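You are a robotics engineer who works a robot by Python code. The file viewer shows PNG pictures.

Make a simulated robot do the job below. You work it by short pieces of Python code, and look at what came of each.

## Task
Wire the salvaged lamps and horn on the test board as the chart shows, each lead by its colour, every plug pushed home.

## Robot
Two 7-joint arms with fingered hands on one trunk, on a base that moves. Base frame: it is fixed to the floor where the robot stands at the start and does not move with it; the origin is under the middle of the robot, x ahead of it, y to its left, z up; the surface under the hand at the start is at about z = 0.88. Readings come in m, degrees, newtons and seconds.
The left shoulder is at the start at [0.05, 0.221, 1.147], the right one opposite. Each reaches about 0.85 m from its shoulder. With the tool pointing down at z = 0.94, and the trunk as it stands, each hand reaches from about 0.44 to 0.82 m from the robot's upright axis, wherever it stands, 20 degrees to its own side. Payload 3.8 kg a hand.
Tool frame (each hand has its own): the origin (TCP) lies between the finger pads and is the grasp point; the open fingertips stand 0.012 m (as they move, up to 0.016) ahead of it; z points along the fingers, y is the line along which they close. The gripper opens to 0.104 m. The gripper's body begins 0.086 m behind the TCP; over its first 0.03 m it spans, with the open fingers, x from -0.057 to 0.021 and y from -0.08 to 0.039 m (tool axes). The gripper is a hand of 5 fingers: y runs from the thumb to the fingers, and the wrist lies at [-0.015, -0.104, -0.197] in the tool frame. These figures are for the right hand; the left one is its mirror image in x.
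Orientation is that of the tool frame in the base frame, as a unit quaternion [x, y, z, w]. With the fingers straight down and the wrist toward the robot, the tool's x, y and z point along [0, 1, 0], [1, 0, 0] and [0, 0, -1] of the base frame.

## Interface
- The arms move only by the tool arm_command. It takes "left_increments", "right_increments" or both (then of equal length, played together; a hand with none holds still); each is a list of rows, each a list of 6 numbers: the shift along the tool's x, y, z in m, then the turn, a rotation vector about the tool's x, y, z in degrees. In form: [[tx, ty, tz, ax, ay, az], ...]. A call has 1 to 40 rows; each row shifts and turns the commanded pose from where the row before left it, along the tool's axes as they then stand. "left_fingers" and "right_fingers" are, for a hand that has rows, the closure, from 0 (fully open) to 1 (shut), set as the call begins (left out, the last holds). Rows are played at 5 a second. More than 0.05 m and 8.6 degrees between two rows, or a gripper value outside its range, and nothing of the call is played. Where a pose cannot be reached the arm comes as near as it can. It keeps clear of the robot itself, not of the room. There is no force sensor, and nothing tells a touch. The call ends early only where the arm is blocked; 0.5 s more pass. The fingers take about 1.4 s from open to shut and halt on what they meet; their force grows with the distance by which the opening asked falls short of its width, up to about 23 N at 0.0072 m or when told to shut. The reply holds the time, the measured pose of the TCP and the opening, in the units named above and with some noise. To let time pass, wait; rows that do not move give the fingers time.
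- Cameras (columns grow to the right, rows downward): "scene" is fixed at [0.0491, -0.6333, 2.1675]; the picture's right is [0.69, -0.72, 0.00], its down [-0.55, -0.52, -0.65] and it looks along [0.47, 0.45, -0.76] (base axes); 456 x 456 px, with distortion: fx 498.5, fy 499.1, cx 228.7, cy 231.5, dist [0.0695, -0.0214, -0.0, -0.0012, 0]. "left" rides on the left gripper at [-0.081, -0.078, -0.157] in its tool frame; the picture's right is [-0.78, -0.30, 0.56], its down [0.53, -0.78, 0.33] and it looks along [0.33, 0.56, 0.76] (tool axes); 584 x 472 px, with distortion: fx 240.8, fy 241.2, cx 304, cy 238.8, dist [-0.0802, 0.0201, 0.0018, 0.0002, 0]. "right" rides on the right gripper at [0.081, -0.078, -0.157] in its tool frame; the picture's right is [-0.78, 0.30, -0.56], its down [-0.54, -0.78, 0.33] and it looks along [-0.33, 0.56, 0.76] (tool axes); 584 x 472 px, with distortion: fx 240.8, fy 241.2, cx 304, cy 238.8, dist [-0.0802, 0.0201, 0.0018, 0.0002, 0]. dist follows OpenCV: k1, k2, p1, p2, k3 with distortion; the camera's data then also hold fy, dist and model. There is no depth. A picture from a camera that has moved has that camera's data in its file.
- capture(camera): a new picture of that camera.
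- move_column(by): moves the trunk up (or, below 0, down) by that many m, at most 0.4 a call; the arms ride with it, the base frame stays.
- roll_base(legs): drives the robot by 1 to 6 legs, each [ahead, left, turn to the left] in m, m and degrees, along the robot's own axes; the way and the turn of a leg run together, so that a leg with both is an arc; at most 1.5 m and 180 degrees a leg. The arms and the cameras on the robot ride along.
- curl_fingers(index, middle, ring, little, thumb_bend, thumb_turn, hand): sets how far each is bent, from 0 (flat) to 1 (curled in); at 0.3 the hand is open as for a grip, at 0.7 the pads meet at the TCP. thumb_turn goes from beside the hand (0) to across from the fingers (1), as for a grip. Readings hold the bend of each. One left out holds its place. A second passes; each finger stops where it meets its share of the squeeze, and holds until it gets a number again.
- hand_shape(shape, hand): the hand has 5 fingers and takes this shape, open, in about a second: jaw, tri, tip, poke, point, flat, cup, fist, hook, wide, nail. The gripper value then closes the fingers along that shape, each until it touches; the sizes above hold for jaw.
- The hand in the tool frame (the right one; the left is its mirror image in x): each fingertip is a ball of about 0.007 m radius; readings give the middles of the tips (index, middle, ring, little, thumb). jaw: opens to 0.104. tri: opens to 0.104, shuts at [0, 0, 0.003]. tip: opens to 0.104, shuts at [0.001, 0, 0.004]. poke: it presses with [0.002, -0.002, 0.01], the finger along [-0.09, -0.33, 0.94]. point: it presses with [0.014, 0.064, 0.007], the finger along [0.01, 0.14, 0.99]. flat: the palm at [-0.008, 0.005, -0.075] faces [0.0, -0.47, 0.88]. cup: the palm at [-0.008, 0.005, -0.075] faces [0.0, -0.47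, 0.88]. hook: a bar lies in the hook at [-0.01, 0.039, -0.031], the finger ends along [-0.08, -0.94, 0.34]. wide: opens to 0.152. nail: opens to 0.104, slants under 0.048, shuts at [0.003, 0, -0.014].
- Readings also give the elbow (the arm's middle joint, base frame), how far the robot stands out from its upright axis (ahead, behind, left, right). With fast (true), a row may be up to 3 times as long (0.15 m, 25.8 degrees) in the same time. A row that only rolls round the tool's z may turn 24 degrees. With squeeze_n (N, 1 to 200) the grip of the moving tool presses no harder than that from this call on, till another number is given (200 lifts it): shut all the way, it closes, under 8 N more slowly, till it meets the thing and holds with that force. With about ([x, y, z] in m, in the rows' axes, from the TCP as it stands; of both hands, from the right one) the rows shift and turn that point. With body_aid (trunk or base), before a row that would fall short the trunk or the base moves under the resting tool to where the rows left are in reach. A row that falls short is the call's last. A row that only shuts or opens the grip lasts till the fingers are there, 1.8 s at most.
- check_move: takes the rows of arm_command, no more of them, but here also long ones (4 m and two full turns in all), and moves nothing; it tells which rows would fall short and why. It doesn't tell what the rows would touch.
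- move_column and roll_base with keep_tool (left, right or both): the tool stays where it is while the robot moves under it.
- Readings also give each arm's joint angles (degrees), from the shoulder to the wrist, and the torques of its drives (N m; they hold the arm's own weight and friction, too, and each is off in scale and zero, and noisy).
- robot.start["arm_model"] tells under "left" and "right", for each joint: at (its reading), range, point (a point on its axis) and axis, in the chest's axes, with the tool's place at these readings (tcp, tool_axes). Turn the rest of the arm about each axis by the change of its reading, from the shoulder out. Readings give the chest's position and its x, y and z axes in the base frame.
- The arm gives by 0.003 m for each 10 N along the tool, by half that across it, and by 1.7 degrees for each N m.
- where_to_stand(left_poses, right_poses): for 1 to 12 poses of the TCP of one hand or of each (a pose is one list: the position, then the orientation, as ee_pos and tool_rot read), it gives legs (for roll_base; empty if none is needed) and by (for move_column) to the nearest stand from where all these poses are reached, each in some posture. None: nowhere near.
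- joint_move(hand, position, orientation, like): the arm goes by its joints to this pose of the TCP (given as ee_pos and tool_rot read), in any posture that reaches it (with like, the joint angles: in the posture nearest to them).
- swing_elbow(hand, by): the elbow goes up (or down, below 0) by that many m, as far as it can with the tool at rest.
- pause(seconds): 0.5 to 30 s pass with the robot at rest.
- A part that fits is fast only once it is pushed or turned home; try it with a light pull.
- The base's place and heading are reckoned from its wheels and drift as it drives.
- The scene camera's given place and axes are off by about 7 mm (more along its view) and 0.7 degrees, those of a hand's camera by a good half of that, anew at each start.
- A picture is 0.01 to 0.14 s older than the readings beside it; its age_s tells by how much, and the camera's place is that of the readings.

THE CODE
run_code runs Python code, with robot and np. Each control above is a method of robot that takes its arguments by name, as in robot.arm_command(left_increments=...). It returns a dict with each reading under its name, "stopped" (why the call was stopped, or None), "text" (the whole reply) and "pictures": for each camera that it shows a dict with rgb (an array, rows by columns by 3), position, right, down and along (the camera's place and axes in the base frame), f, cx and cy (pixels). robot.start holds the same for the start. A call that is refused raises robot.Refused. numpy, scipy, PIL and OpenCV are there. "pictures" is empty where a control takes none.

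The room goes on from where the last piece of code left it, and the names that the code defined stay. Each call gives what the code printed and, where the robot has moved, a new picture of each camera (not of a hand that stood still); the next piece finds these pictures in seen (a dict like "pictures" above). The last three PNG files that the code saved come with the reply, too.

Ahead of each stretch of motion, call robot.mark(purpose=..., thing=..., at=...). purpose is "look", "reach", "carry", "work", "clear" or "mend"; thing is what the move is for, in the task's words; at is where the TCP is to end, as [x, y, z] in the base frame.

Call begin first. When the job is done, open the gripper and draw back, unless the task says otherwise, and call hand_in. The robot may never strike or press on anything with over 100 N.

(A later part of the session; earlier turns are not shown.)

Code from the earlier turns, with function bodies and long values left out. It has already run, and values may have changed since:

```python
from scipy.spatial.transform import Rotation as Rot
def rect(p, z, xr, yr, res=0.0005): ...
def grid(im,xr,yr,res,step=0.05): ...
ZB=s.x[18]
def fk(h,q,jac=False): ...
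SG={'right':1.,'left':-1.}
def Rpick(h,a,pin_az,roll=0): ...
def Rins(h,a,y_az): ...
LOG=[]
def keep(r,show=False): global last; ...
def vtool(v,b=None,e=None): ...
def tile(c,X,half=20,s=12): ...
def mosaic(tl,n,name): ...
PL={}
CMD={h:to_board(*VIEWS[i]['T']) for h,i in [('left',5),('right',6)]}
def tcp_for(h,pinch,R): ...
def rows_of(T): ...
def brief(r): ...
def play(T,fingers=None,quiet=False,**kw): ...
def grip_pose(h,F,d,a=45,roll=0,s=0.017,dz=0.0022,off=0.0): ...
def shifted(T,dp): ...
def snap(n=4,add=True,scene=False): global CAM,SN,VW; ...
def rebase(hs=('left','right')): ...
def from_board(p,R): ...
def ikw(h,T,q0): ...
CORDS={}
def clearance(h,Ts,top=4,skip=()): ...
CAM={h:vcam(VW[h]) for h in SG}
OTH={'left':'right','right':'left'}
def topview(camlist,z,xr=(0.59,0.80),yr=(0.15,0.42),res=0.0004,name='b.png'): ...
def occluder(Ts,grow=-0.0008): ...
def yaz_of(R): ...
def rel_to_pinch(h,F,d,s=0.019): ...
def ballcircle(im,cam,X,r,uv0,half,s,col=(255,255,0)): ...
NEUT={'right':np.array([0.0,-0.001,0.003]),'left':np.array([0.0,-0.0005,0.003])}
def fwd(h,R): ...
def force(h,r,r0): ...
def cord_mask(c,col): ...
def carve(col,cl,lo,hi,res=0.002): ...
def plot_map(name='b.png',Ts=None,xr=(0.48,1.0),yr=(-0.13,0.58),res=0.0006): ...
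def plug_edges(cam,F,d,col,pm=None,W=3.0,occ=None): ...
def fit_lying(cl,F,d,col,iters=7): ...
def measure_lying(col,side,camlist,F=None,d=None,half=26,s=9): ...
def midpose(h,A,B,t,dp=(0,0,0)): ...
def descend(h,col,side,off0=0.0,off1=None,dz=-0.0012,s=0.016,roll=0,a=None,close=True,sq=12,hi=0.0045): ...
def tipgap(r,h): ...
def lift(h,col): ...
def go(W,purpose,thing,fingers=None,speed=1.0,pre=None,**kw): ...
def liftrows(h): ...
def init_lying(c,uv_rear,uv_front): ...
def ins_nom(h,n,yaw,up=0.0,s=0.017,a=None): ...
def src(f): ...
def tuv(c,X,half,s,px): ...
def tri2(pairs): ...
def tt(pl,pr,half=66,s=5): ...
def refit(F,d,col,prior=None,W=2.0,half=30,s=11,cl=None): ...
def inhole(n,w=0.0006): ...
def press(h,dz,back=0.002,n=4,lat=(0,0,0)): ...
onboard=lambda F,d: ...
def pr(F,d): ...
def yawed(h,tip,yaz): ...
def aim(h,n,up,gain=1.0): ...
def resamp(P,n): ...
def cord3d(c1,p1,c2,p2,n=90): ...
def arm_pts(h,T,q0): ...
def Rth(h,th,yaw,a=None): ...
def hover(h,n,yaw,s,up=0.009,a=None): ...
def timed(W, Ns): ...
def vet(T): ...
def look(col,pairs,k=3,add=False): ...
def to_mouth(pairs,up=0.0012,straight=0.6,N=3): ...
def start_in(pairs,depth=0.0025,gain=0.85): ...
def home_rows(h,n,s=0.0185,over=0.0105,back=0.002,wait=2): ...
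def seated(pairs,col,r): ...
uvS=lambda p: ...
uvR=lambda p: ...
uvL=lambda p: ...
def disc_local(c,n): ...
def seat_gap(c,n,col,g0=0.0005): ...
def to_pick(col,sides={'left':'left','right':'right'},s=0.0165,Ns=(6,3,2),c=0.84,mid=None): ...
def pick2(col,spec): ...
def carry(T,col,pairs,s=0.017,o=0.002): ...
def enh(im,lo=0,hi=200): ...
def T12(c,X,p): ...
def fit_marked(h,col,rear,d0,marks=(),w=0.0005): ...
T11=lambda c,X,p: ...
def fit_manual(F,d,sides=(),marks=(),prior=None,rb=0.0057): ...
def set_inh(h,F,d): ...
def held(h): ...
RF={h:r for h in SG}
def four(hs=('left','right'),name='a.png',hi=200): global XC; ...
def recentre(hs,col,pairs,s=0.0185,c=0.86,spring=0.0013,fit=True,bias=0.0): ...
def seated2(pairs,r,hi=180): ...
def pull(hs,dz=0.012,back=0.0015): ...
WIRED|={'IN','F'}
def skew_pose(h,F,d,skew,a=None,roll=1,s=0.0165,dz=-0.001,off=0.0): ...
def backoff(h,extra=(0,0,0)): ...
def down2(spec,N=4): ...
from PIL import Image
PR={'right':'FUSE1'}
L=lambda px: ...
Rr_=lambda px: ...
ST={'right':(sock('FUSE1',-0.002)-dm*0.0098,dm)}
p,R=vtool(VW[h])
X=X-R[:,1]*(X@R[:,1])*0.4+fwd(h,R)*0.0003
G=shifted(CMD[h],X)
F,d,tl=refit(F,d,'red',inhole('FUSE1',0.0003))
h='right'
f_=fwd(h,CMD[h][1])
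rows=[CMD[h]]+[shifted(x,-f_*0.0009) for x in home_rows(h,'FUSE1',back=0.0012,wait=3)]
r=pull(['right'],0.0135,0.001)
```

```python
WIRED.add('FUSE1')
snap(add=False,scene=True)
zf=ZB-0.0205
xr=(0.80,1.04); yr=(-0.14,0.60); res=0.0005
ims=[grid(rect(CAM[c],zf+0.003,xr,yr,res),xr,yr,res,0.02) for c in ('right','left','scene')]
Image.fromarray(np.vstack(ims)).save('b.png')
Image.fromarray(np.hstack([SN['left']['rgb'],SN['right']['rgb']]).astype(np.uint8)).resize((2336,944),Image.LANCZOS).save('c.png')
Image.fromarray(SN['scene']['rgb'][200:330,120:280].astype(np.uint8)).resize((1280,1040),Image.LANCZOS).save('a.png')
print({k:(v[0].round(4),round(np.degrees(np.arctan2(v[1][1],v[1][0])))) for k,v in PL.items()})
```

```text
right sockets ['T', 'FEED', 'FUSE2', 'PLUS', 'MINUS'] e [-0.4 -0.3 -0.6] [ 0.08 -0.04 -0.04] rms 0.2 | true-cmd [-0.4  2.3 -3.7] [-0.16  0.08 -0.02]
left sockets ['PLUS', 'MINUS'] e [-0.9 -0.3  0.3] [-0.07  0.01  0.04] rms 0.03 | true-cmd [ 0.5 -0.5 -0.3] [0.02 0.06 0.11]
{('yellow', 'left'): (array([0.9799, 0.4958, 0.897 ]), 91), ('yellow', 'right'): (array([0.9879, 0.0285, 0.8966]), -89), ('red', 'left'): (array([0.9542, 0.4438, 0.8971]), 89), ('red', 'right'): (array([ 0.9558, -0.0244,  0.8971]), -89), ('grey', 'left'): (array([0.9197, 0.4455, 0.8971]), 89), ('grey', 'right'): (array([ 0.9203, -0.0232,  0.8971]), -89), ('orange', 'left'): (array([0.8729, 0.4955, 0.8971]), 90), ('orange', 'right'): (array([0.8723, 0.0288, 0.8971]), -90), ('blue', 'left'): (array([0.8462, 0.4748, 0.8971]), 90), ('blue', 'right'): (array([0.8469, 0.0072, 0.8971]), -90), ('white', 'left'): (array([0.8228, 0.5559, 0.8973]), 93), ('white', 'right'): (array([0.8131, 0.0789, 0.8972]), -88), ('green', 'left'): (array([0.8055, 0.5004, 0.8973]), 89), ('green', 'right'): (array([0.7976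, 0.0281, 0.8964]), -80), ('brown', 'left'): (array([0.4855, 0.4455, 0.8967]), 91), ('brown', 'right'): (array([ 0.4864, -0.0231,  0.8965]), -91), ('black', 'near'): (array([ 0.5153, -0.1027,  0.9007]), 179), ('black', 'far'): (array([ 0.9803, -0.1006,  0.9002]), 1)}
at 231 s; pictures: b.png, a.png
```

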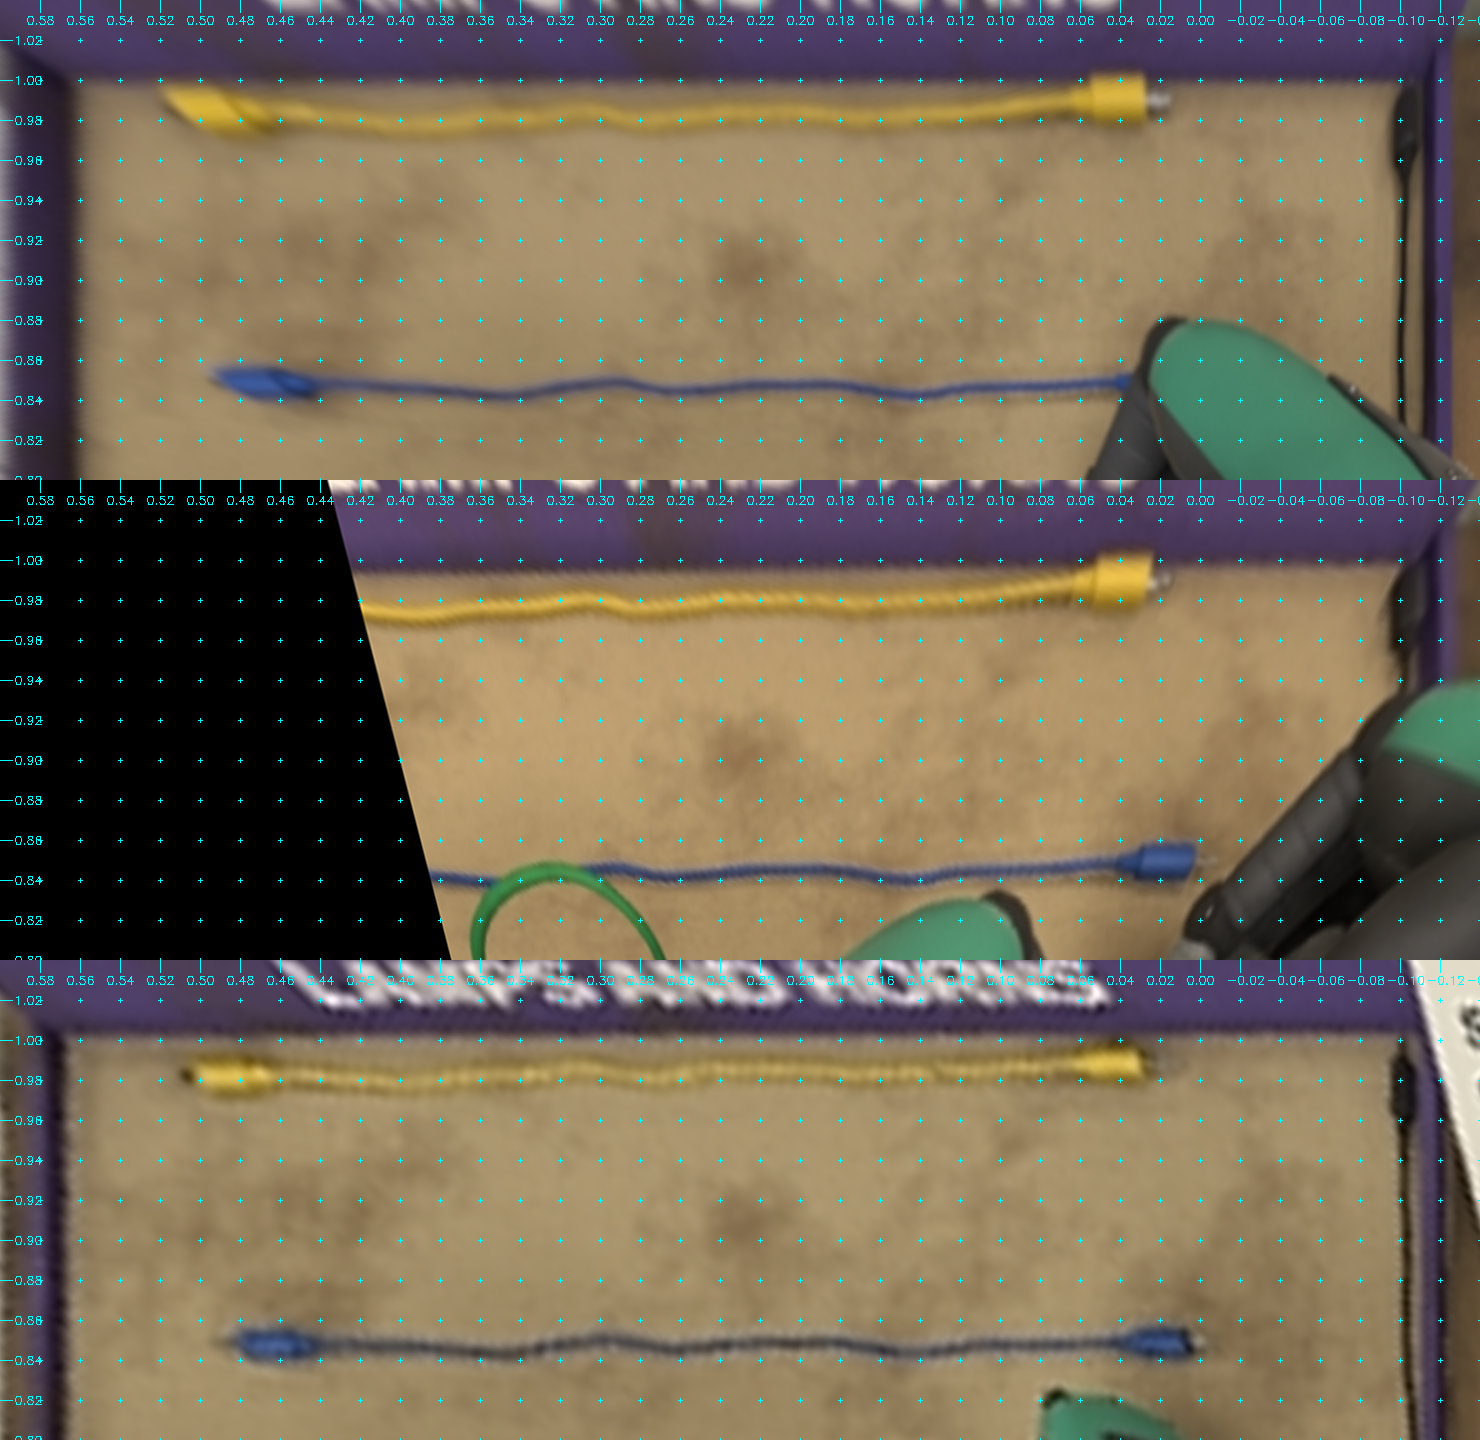

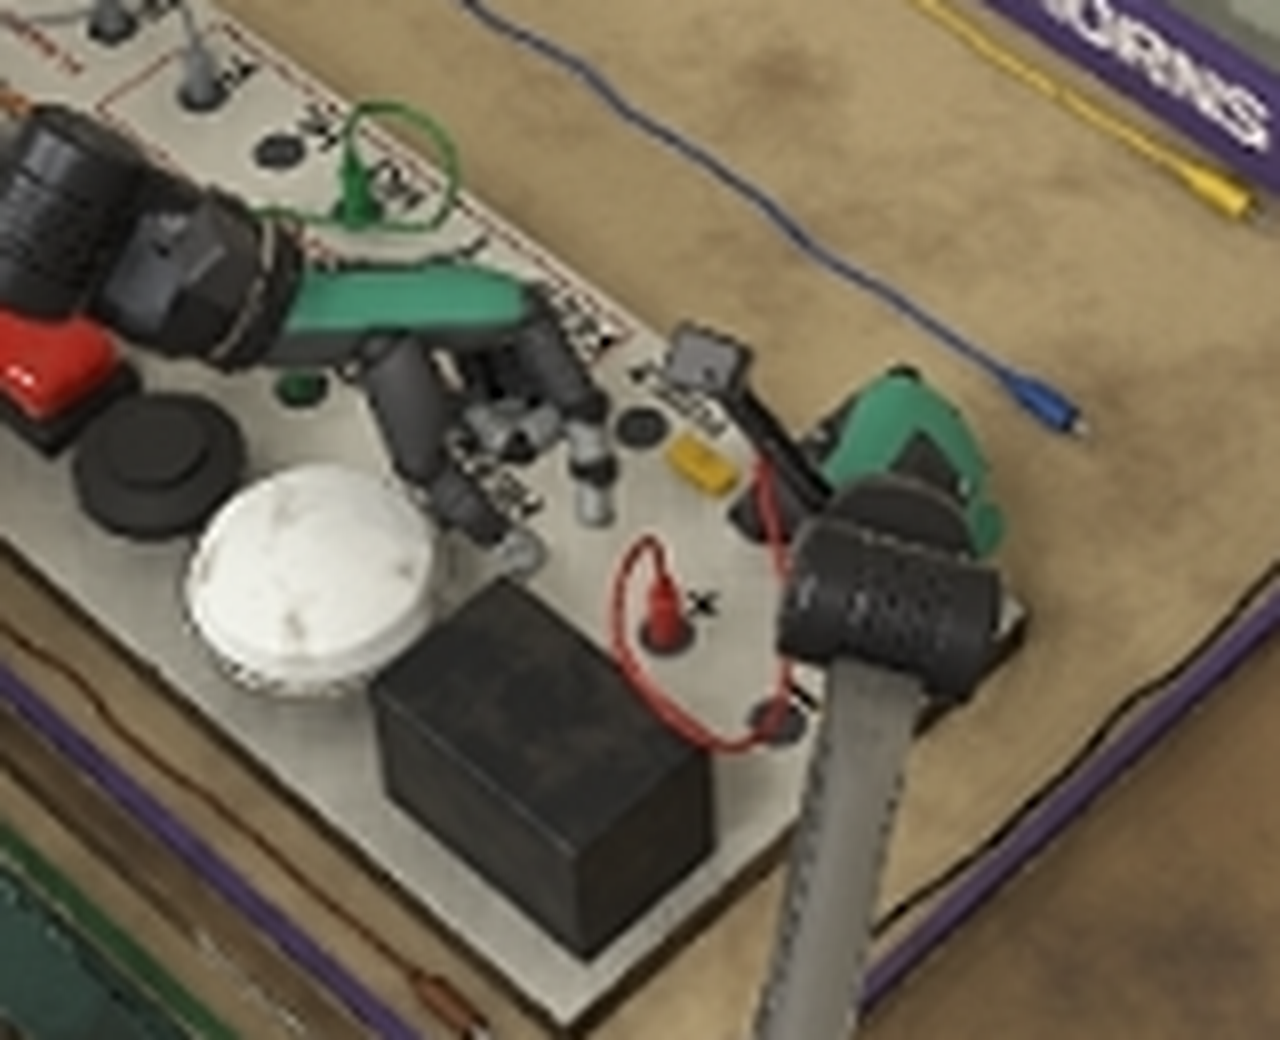

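```python
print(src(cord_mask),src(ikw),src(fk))
g=carve('red',[CAM['left'],CAM['scene']],[0.52,-0.14,0.93],[0.76,0.09,1.10],res=0.002)
print(len(g))
for y0 in np.arange(-0.14,0.09,0.015):
    m=(g[:,1]>=y0)&(g[:,1]<y0+0.015)
    if m.any():
        a=g[m]; a=a[np.argsort(a[:,0])]; cuts=np.where(np.diff(a[:,0])>0.008)[0]
        print(round(y0,3),[x.mean(0).round(3).tolist() for x in np.split(a,cuts+1)])
for r_ in LOG[::4]:
    if 'left_elbow' in r_: print(r_['clock'],np.round(r_['left_ee_pos'],2),np.round(r_['left_elbow'],2),'|',np.round(r_['right_ee_pos'],2),np.round(r_['right_elbow'],2))
```

```text
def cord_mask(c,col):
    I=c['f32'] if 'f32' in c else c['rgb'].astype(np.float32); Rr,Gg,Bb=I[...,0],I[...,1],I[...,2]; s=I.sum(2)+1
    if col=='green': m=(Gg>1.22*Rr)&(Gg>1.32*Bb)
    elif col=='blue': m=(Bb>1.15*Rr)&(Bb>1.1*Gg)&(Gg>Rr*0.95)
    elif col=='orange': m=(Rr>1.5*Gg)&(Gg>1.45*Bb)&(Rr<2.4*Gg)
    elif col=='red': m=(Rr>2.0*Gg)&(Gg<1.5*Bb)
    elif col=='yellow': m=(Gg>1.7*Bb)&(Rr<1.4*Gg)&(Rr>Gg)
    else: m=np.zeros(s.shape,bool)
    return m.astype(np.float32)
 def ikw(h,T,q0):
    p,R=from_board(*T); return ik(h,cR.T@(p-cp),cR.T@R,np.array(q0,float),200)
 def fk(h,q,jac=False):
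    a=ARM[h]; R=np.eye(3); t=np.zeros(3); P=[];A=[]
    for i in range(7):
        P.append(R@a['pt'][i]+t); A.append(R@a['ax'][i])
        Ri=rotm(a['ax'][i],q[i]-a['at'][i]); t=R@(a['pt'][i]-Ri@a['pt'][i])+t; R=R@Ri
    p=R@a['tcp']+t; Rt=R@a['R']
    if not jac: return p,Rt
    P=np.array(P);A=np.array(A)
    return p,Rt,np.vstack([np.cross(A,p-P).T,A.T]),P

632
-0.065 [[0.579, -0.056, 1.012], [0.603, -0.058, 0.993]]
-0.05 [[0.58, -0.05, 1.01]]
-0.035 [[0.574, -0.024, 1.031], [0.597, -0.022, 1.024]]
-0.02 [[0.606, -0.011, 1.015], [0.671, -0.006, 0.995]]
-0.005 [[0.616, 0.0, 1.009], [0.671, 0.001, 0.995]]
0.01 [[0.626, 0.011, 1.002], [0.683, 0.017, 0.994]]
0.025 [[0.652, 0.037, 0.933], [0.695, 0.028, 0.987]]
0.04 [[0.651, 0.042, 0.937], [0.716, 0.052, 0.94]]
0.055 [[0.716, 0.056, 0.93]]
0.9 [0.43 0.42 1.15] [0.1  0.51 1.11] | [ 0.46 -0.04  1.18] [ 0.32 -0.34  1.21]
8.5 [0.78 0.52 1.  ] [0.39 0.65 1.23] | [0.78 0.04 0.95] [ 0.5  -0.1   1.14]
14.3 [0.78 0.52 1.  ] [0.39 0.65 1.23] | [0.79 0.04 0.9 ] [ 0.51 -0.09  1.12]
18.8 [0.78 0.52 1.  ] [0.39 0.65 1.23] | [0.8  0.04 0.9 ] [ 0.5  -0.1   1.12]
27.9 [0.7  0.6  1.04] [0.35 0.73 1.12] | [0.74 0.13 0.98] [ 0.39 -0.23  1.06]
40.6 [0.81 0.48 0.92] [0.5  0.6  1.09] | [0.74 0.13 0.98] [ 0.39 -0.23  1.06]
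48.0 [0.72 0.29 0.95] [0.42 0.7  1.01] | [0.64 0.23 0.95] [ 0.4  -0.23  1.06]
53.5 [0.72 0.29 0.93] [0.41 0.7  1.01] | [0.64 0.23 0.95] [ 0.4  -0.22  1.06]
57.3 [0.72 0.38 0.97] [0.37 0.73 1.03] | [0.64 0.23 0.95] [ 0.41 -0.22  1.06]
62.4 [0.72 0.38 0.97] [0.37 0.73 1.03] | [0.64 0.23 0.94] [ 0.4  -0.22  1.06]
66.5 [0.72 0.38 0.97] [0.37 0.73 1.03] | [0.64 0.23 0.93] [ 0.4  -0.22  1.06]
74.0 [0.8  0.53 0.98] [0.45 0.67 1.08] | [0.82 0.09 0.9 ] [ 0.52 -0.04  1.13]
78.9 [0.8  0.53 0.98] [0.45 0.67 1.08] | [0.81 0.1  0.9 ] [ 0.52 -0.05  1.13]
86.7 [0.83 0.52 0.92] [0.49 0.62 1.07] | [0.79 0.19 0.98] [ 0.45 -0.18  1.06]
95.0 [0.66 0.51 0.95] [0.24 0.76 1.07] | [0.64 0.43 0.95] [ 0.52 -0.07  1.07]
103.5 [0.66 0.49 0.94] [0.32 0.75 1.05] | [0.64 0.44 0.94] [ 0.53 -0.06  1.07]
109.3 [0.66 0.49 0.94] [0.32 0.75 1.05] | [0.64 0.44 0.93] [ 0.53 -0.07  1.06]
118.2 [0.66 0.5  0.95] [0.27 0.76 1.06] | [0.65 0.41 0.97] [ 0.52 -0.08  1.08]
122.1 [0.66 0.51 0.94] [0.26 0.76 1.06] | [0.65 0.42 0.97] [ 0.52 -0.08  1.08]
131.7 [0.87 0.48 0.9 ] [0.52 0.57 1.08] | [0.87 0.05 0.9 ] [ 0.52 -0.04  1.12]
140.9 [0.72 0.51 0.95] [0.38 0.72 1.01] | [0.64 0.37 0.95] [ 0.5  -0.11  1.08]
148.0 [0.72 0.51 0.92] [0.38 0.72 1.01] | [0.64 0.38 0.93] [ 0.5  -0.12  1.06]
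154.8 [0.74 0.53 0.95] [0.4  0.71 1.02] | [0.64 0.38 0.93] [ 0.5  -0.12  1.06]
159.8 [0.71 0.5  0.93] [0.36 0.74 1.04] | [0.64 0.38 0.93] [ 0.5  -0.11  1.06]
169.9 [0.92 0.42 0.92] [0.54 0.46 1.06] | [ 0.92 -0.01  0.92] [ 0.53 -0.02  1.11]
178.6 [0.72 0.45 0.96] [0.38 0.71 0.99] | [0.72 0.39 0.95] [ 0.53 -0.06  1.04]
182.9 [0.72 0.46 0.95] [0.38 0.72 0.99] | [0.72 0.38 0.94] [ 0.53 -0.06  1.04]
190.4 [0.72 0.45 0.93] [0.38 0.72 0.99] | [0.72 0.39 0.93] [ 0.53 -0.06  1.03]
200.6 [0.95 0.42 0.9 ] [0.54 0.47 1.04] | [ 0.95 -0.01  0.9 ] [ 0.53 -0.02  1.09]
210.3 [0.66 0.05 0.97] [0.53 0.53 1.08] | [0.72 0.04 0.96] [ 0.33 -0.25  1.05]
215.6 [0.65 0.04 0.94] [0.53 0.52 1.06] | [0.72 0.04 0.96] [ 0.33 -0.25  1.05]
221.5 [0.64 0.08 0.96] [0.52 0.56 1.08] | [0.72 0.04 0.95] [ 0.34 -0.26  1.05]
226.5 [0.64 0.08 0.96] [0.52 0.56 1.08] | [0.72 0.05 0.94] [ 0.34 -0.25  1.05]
at 231 s; pictures: none, as the robot has not moved
```

```python
CORDS['red']=resamp(np.array([[.7165,.0514,.95],[.712,.047,.972],[.695,.028,.987],[.671,-.003,.995],[.64,-.04,.992],[.605,-.06,.995],[.582,-.05,1.008],[.59,-.025,1.02],[.606,-.011,1.015],[.626,.011,1.002],[.645,.033,.978],[.6515,.0412,.95]]),60)
ZF=ZB-0.0205
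PT={h:np.array([0.0139*SG[h],0.063,0.0]) for h in SG}
print(SG)
def Rpt(h,pitch=8,tilt=20,yaw=0):
    R0=np.array([[0,1,0],[1,0,0],[0,0,-1.]]).T
    return Rot.from_euler('z',yaw,degrees=True).as_matrix()@Rot.from_euler('x',-SG[h]*tilt,degrees=True).as_matrix()@Rot.from_euler('y',-pitch,degrees=True).as_matrix()@R0
def ptp(h,X,R): return (np.array(X,float)-R@PT[h],R)
RP={h:Rpt(h) for h in SG}
for h in SG: print(h,'tool z',RP[h][:,2].round(2),'y',RP[h][:,1].round(2))
YH={'left':0.452,'right':0.092}
A={h:ptp(h,[0.975,YH[h],0.955],RP[h]) for h in SG}
P=CMD['right']; b=-fwd('right',P[1]); Q=CMD['left']
W={'right':[shifted(P,[0,0,-0.002]),shifted(P,b*0.014+[0,0,0.006]),(P[0]+[0.035,-0.028,0.025],midpose('right',P,A['right'],0.12)[1]),(np.array([0.83,0.04,0.995]),midpose('right',P,A['right'],0.55)[1]),A['right']],
   'left':[shifted(Q,[0,0.0,0.008]),shifted(Q,[0.005,0.005,0.05]),(np.array([0.675,0.15,1.045]),midpose('left',Q,A['left'],0.15)[1]),(np.array([0.80,0.33,1.04]),midpose('left',Q,A['left'],0.58)[1]),A['left']]}
T=timed(W,[1,2,2,5,6])
vet(T)
B={h:[A[h],ptp(h,[0.994,YH[h],0.93],RP[h]),ptp(h,[0.994,YH[h],ZF+0.007],RP[h])] for h in SG}
r=robot.check_move(**{h+'_increments':rows_of([CMD[h]]+B[h]) for h in SG}); print(r['text'])
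for h in SG:
    q0=np.radians(LOG[-1][h+'_joint angles'])
    for t in T[h][::4]+B[h][1:]:
        Pq,q0=arm_pts(h,t,q0); print(h,t[0].round(3),'elbow',Pq[3].round(2),'wrist',Pq[5].round(2),np.degrees(q0).round())
```

```text
{'right': 1.0, 'left': -1.0}
right tool z [ 0.14 -0.34 -0.93] y [0.99 0.05 0.13]
left tool z [ 0.14  0.34 -0.93] y [ 0.99 -0.05  0.13]
right max step 0.023 5.2 [(0, 'plug FUSE1', 'thumb', 0), (3, 'cord red', 'thumb', 0), (14, 'board', 'index', 0), (22, 'fuse', 'index', 0)]
left max step 0.047 5.3 [(18, 'cord green', 'palm', 0), (27, 'battery', 'thumb', 0), (34, 'headlamp', 'thumb', 0), (39, 'cord red', 'index', 0)]
hands (0.051, 0, 'index', 'thumb')
in reach
every row is in reach
left fingertips at the last pose, as now bent (base frame): [[0.948, 0.464, 0.894], [0.923, 0.457, 0.942], [0.918, 0.469, 0.955], [0.916, 0.479, 0.965], [0.917, 0.466, 0.891]]
right fingertips at the last pose, as now bent (base frame): [[0.941, 0.075, 0.892], [0.921, 0.087, 0.952], [0.917, 0.074, 0.964], [0.916, 0.064, 0.973], [0.921, 0.073, 0.89]]
right [0.718 0.048 0.936] elbow [ 0.34 -0.25  1.05] wrist [ 0.63 -0.1   1.08] [  99.   77.  -79.  110.  -75.   46. -144.]
right [0.733 0.025 0.951] elbow [ 0.35 -0.25  1.05] wrist [ 0.64 -0.11  1.1 ] [ 101.   76.  -78.  105.  -75.   51. -146.]
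right [0.8   0.029 0.987] elbow [ 0.42 -0.21  1.08] wrist [ 0.69 -0.05  1.17] [ 110.   59.  -79.   93.  -95.   65. -142.]
right [0.864 0.054 0.984] elbow [ 0.48 -0.14  1.1 ] wrist [0.74 0.04 1.17] [ 114.   41.  -85.   80. -112.   71. -141.]
right [0.913 0.076 0.952] elbow [ 0.52 -0.07  1.1 ] wrist [0.78 0.12 1.13] [ 114.   26.  -93.   67. -126.   71. -141.]
right [0.932 0.076 0.927] elbow [ 0.52 -0.06  1.09] wrist [0.8  0.12 1.1 ] [ 112.   22.  -94.   60. -126.   67. -142.]
right [0.932 0.076 0.895] elbow [ 0.53 -0.06  1.07] wrist [0.8  0.12 1.07] [ 109.   23.  -95.   61. -128.   65. -139.]
left [0.636 0.084 0.959] elbow [0.52 0.56 1.08] wrist [0.54 0.24 1.09] [109.  25. -88. 116.  52. -55. 111.]
left [0.654 0.113 1.032] elbow [0.51 0.57 1.13] wrist [0.56 0.25 1.18] [119.  27. -83. 111.  69. -60.  99.]
left [0.75  0.262 1.043] elbow [0.48 0.62 1.14] wrist [0.64 0.34 1.22] [125.  36. -87.  99.  79. -69.  68.]
left [0.848 0.391 1.015] elbow [0.48 0.61 1.14] wrist [0.73 0.4  1.2 ] [124.  36. -94.  81.  73. -70.  45.]
left [0.913 0.468 0.952] elbow [0.5  0.59 1.12] wrist [0.78 0.42 1.13] [ 120.   30. -103.   69.   61.  -65.   38.]
left [0.932 0.468 0.927] elbow [0.51 0.57 1.11] wrist [0.8  0.42 1.1 ] [ 117.   27. -103.   62.   61.  -61.   37.]
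left [0.932 0.468 0.895] elbow [0.51 0.58 1.09] wrist [0.8  0.42 1.07] [ 114.   27. -105.   63.   59.  -59.   40.]
at 231 s; pictures: scene
```

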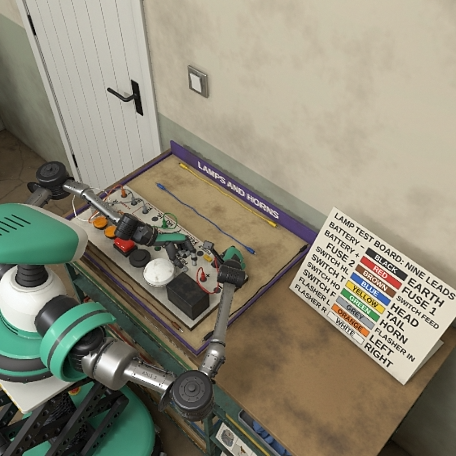

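```python
print([clearance('right',t,1) for t in T['right'][2:8]])
robot.mark(purpose='reach',thing='yellow lead by the back wall',at=[float(v) for v in from_board(*A['right'])[0]])
r=play(T,{'right':0.85})
for h in ('right','left'): r=keep(robot.hand_shape(shape='point',hand=h))
brief(r)
print(r['right_fingertips'],r['left_fingertips'])
snap(scene=True)
```

```text
[[(0, 'plug FUSE1', 'thumb')], [(5, 'cord red', 'thumb')], [(15, 'cord red', 'thumb')], [(29, 'cord red', 'thumb')], [(40, 'cord red', 'thumb')], [(52, 'cord red', 'thumb')]]
t 234.5 stopped None chest [0.2063, 0.2466, 1.0649]
right pos [0.9127 0.0768 0.9509] err mm [ 0.1  0.9 -0.6] deg 0.31 open 0.0165 q [116, 26, -97, 67, -123, 70, -140] elbow [0.52, -0.07, 1.11] tips [-0.0003, 0.0156, 0.0043] [-0.0007, -0.0157, 0.0031]
left pos [0.9117 0.4702 0.9507] err mm [-0.9  2.2 -0.8] deg 0.17 open 0.0154 q [117, 31, -99, 69, 59, -66, 37] elbow [0.5, 0.6, 1.11] tips [-0.0008, 0.0153, 0.0044] [0.0004, -0.0164, 0.003]
t 237.7 stopped None chest [0.2064, 0.2467, 1.0649]
right pos [0.9127 0.0769 0.9508] err mm [ 0.1  1.  -0.7] deg 0.39 open 0.096 q [116, 26, -97, 67, -123, 70, -140] elbow [0.52, -0.07, 1.11] tips [0.0135, 0.0623, -0.0002] [0.0176, 0.0311, -0.0267]
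left pos [0.9117 0.47   0.9506] err mm [-0.9  2.  -0.9] deg 0.17 open 0.0 q [117, 31, -99, 69, 59, -66, 38] elbow [0.5, 0.59, 1.11] tips [-0.0139, 0.0663, -0.0021] [-0.0179, 0.0311, -0.0263]
[[0.0135, 0.0623, -0.0002], [-0.0099, -0.0077, -0.0569], [-0.0249, -0.01, -0.0614], [-0.0371, -0.0098, -0.0671], [0.0176, 0.0311, -0.0267]] [[-0.0139, 0.0663, -0.0021], [0.0104, -0.0092, -0.0529], [0.0256, -0.0103, -0.0571], [0.0386, -0.0111, -0.0619], [-0.0179, 0.0311, -0.0263]]
right sockets [] e [0. 0. 0.] [0. 0. 0.] rms None | true-cmd [ 0.2  1.5 -1.2] [0.18 0.06 0.22]
left sockets [] e [0. 0. 0.] [0. 0. 0.] rms None | true-cmd [-0.5  1.3 -1.2] [-0.16  0.02 -0.05]
at 238 s; pictures: scene, right, left
```

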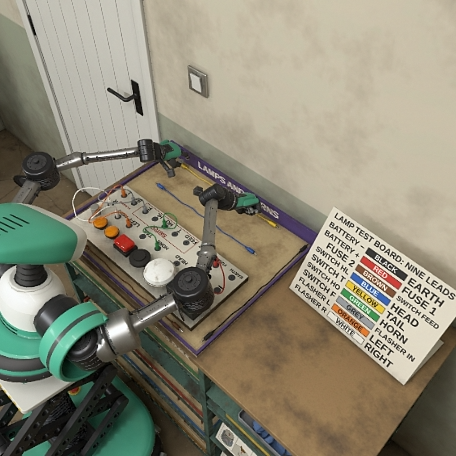

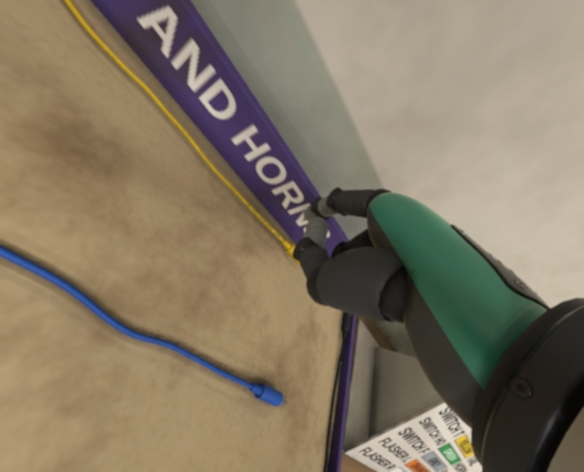

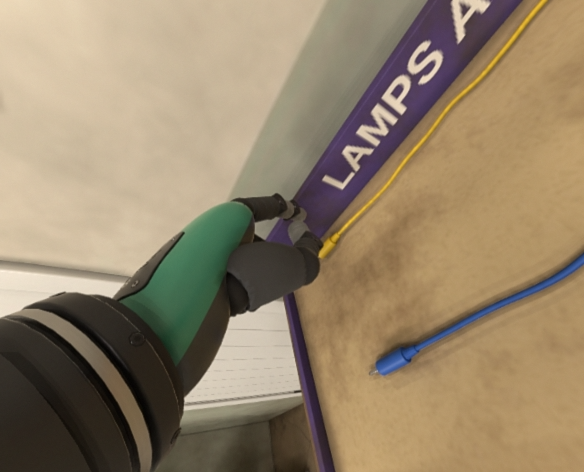

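```python
ims=[]
for c,yr in (('left',(0.34,0.54)),('right',(0.0,0.20))):
    xr=(0.95,1.03); res=0.00014
    ims.append(grid(rect(CAM[c],ZF,xr,yr,res),xr,yr,res,0.01))
Image.fromarray(np.vstack(ims)).save('b.png')
for h in SG:
    p,R=vtool(VW[h]); print(h,'cam',CAM[h]['position'],'index',p+R@np.array(LOG[-1][h+'_fingertips'][0]),'thumb',p+R@np.array(LOG[-1][h+'_fingertips'][4]))
tl=[]
for h in SG: tl+=measure_lying('blue',h,[CAM[h]],half=40,s=8)
mosaic(tl,2,'a.png')
Image.fromarray(SN['scene']['rgb'][170:330,70:280].astype(np.uint8)).resize((1470,1120),Image.LANCZOS).save('c.png')
```

```text
right cam [0.8184 0.1971 1.054 ] index [0.9744 0.0934 0.9541] thumb [0.9398 0.1046 0.9733]
left cam [0.8111 0.3421 1.0645] index [0.9774 0.4524 0.9562] thumb [0.9392 0.4422 0.9728]
blue right [0.8466 0.007  0.8971] az -90.6 moved [-0.3 -0.1  0. ] [40] [0.1  0.34 0.15 0.37 0.29] 0.15
blue left [0.8455 0.475  0.8971] az 90.9 moved [-0.7  0.2 -0. ] [40] [0.09 0.22 0.15 0.33 0.28] 0.12
at 238 s; pictures: b.png, a.png, c.png
```

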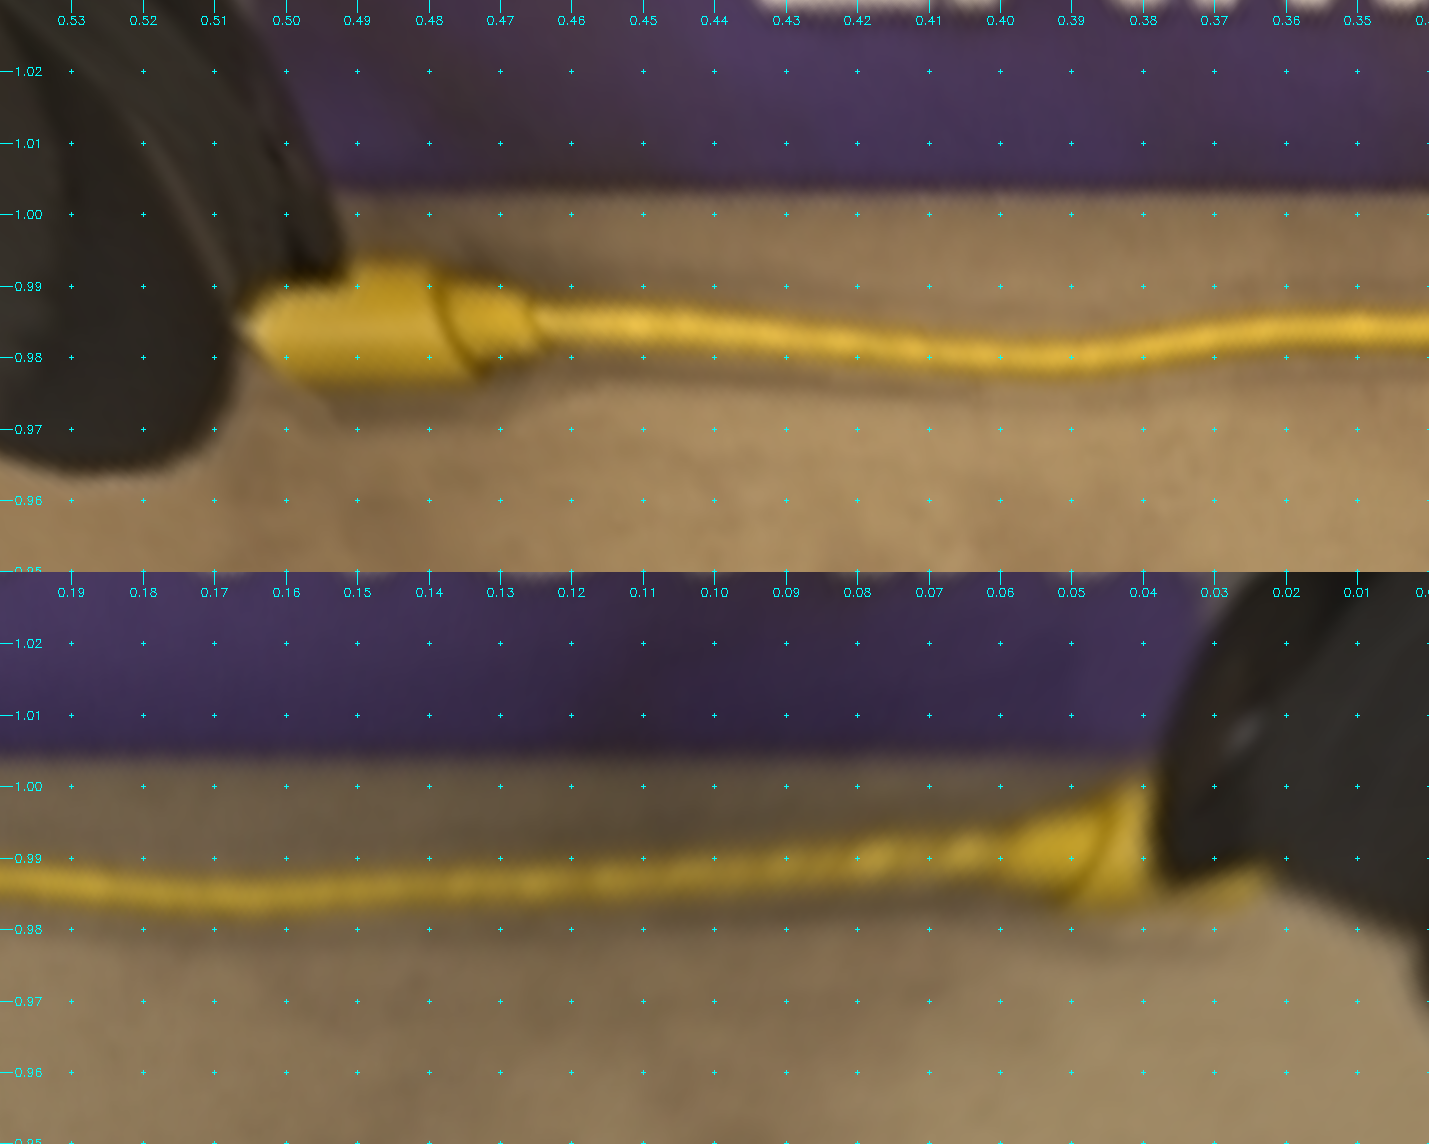

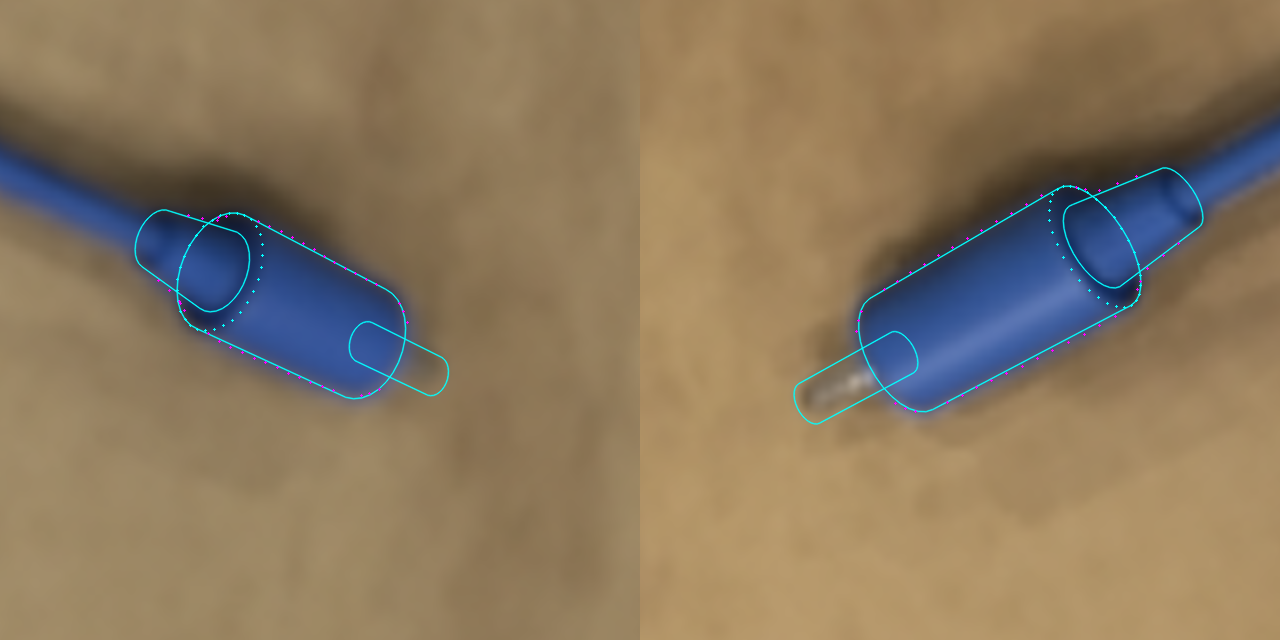

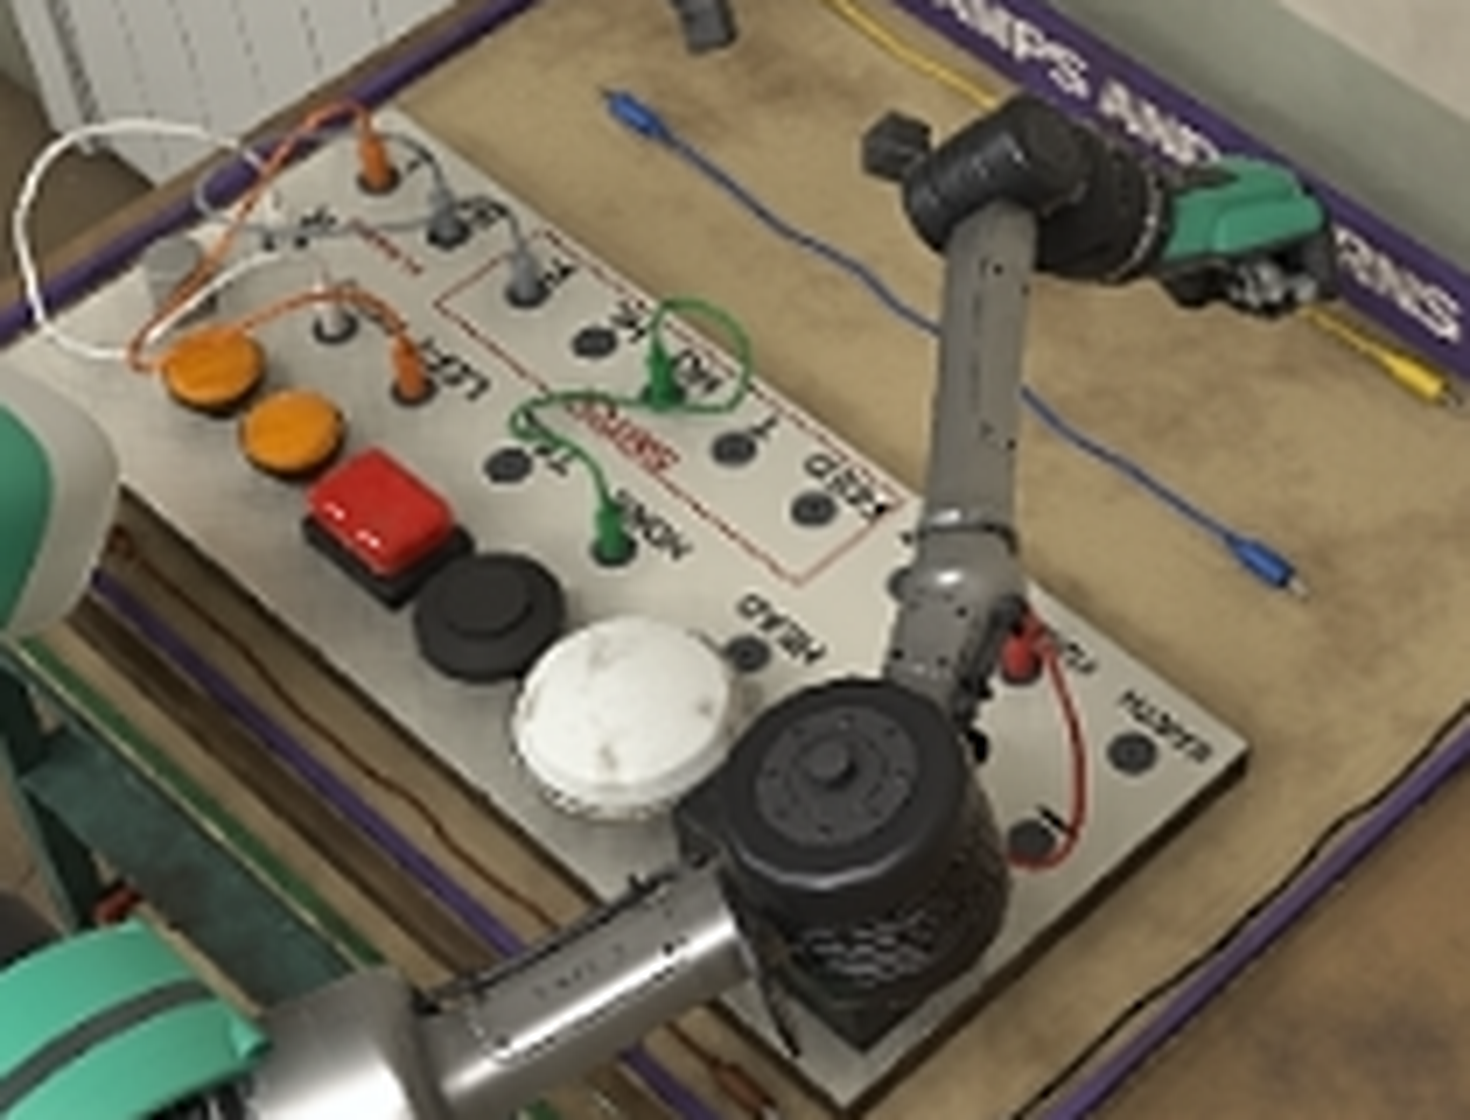

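```python
rebase()
PT={h:np.array(LOG[-1][h+'_fingertips'][0]) for h in SG}
XT={'right':0.9955,'left':0.9938}; YH={'left':0.455,'right':0.094}
W={h:[ptp(h,[XT[h]-0.001,YH[h],0.925],RP[h]),ptp(h,[XT[h],YH[h],0.908],RP[h]),ptp(h,[XT[h],YH[h],ZF+0.0074],RP[h])] for h in SG}
T=timed(W,[2,1,2])
r0=LOG[-1]
robot.mark(purpose='reach',thing='fingertips behind the yellow lead',at=[float(v) for v in from_board(*W['right'][-1])[0]])
r=play(T); snap(add=False)
tl=[]
for h in SG:
    p,R=vtool(VW[h]); X=p+R@np.array(r[h+'_fingertips'][0]); print(h,'index',X,'force',force(h,r,r0)[0])
    tl+=[enh(tile(CAM[h],X,45,7),hi=170)]
tl+=[enh(tile(CAM[OTH[h]],vtool(VW[h])[0]+vtool(VW[h])[1]@PT[h],30,10),hi=170)[:630,:630] for h in SG]
mosaic(tl[:2],2,'a.png')
```

```text
t 239.8 stopped None chest [0.2066, 0.2467, 1.0646]
right pos [0.9353 0.0778 0.8957] err mm [ 1.5 -0.5  0.4] deg 0.5 open 0.096 q [111, 22, -99, 60, -126, 64, -138] elbow [0.53, -0.06, 1.08] tips [0.0135, 0.0623, -0.0002] [0.0176, 0.0311, -0.0267]
left pos [0.9305 0.4722 0.8956] err mm [2.1 0.2 2.5] deg 0.23 open 0.0 q [113, 28, -102, 65, 56, -61, 40] elbow [0.51, 0.58, 1.09] tips [-0.0137, 0.063, 0.0001] [-0.0181, 0.0306, -0.0273]
right sockets [] e [0. 0. 0.] [0. 0. 0.] rms None | true-cmd [1.1 0.1 0.1] [-0.11 -0.01 -0.42]
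left sockets [] e [0. 0. 0.] [0. 0. 0.] rms None | true-cmd [ 2.3 -0.7  1.8] [ 0.2  -0.2   0.08]
right index [0.9967 0.0937 0.8991] force [-0.6  0.1  0.8]
left index [0.9932 0.4555 0.8986] force [-1.4 -0.3  1.2]
at 240 s; pictures: scene, right, left, a.png
```

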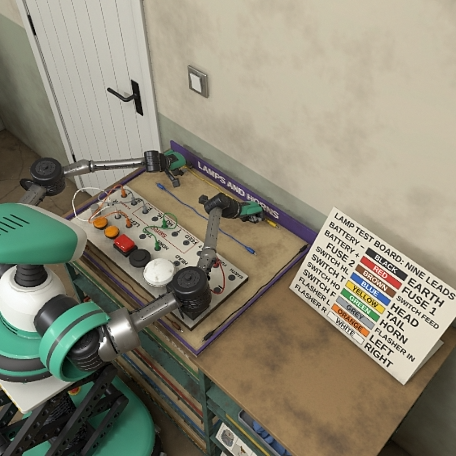

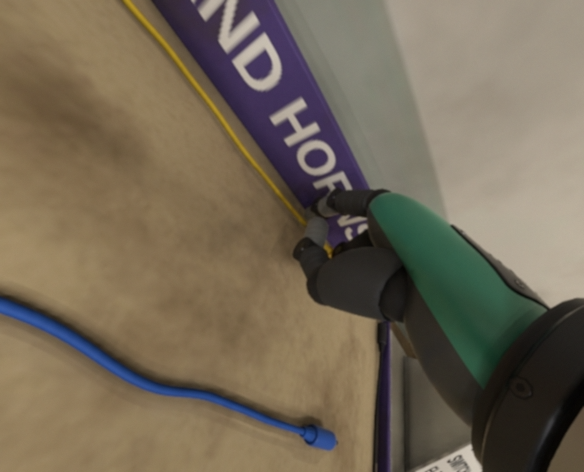

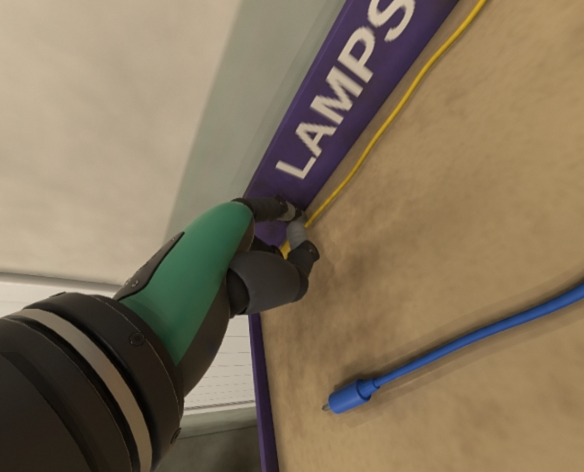

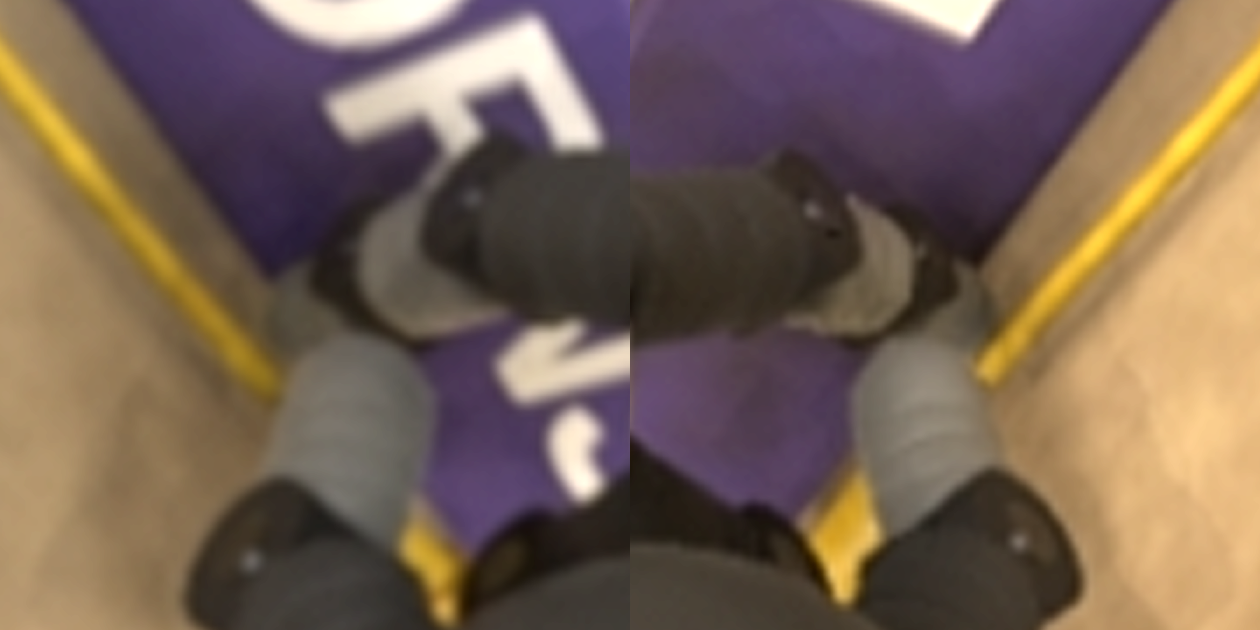

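```python
W={'right':[shifted(CMD['right'],[-0.008,-0.012,0.0002]),shifted(CMD['right'],[-0.030,-0.023,0.0004]),shifted(CMD['right'],[-0.080,-0.026,0.0006])],
   'left':[shifted(CMD['left'],[-0.008,0.003,0.001]),shifted(CMD['left'],[-0.028,0.007,0.0015]),shifted(CMD['left'],[-0.076,0.008,0.0018])]}
T=timed(W,[2,2,4]); r0=LOG[-1]
robot.mark(purpose='work',thing='draw yellow lead away from the back wall',at=[float(v) for v in from_board(*W['right'][-1])[0]])
r=play(T); snap(add=False,scene=True)
for h in SG:
    p,R=vtool(VW[h]); X=p+R@np.array(r[h+'_fingertips'][0]); print(h,'index',X)
```

```text
t 241.8 stopped None chest [0.2059, 0.2455, 1.0651]
right pos [0.8542 0.0532 0.8952] err mm [ 0.4  0.9 -0.7] deg 0.31 open 0.096 q [114, 38, -100, 90, -130, 72, -128] elbow [0.49, -0.14, 1.09] tips [0.0141, 0.0634, 0.0004] [0.0176, 0.0311, -0.0267]
left pos [0.8555 0.4772 0.8962] err mm [ 3.1 -2.7  1.3] deg 0.35 open 0.0 q [116, 42, -103, 90, 51, -68, 50] elbow [0.48, 0.64, 1.1] tips [-0.0137, 0.063, 0.0001] [-0.0181, 0.0306, -0.0273]
right sockets [] e [0. 0. 0.] [0. 0. 0.] rms None | true-cmd [ 0.4  1.2 -0.6] [-0.22 -0.13 -0.23]
left sockets [] e [0. 0. 0.] [0. 0. 0.] rms None | true-cmd [ 2.9 -2.4  1.4] [ 0.14 -0.29 -0.  ]
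right index [0.9171 0.0694 0.8985]
left index [0.9177 0.4617 0.9001]
at 242 s; pictures: scene, right, left
```

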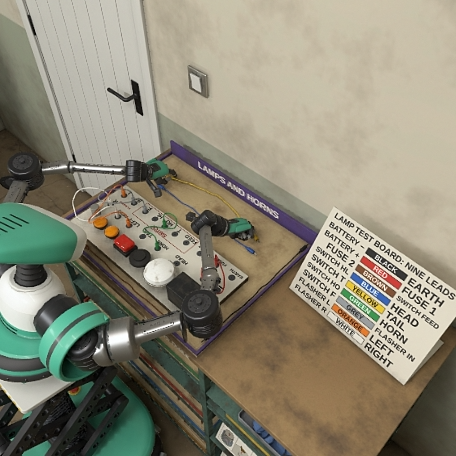

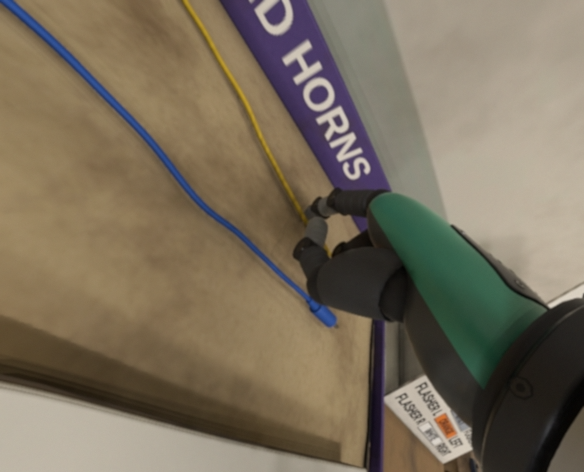

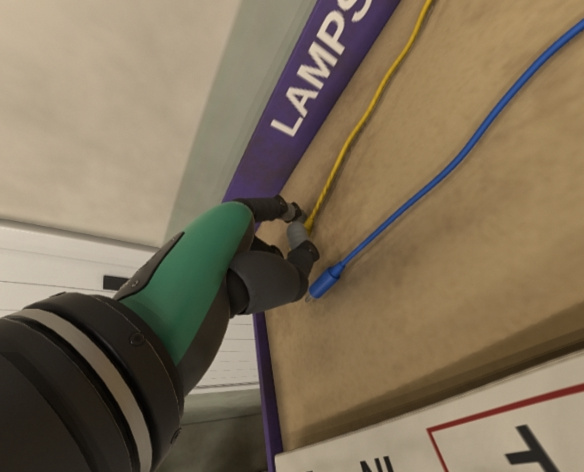

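```python
xr=(0.82,1.02); yr=(-0.04,0.56); res=0.00042
ims=[grid(rect(CAM[c],ZF+0.004,xr,yr,res),xr,yr,res,0.02) for c in ('right','left','scene')]
Image.fromarray(np.vstack(ims)).save('b.png')
```

```text
at 242 s; pictures: b.png
```

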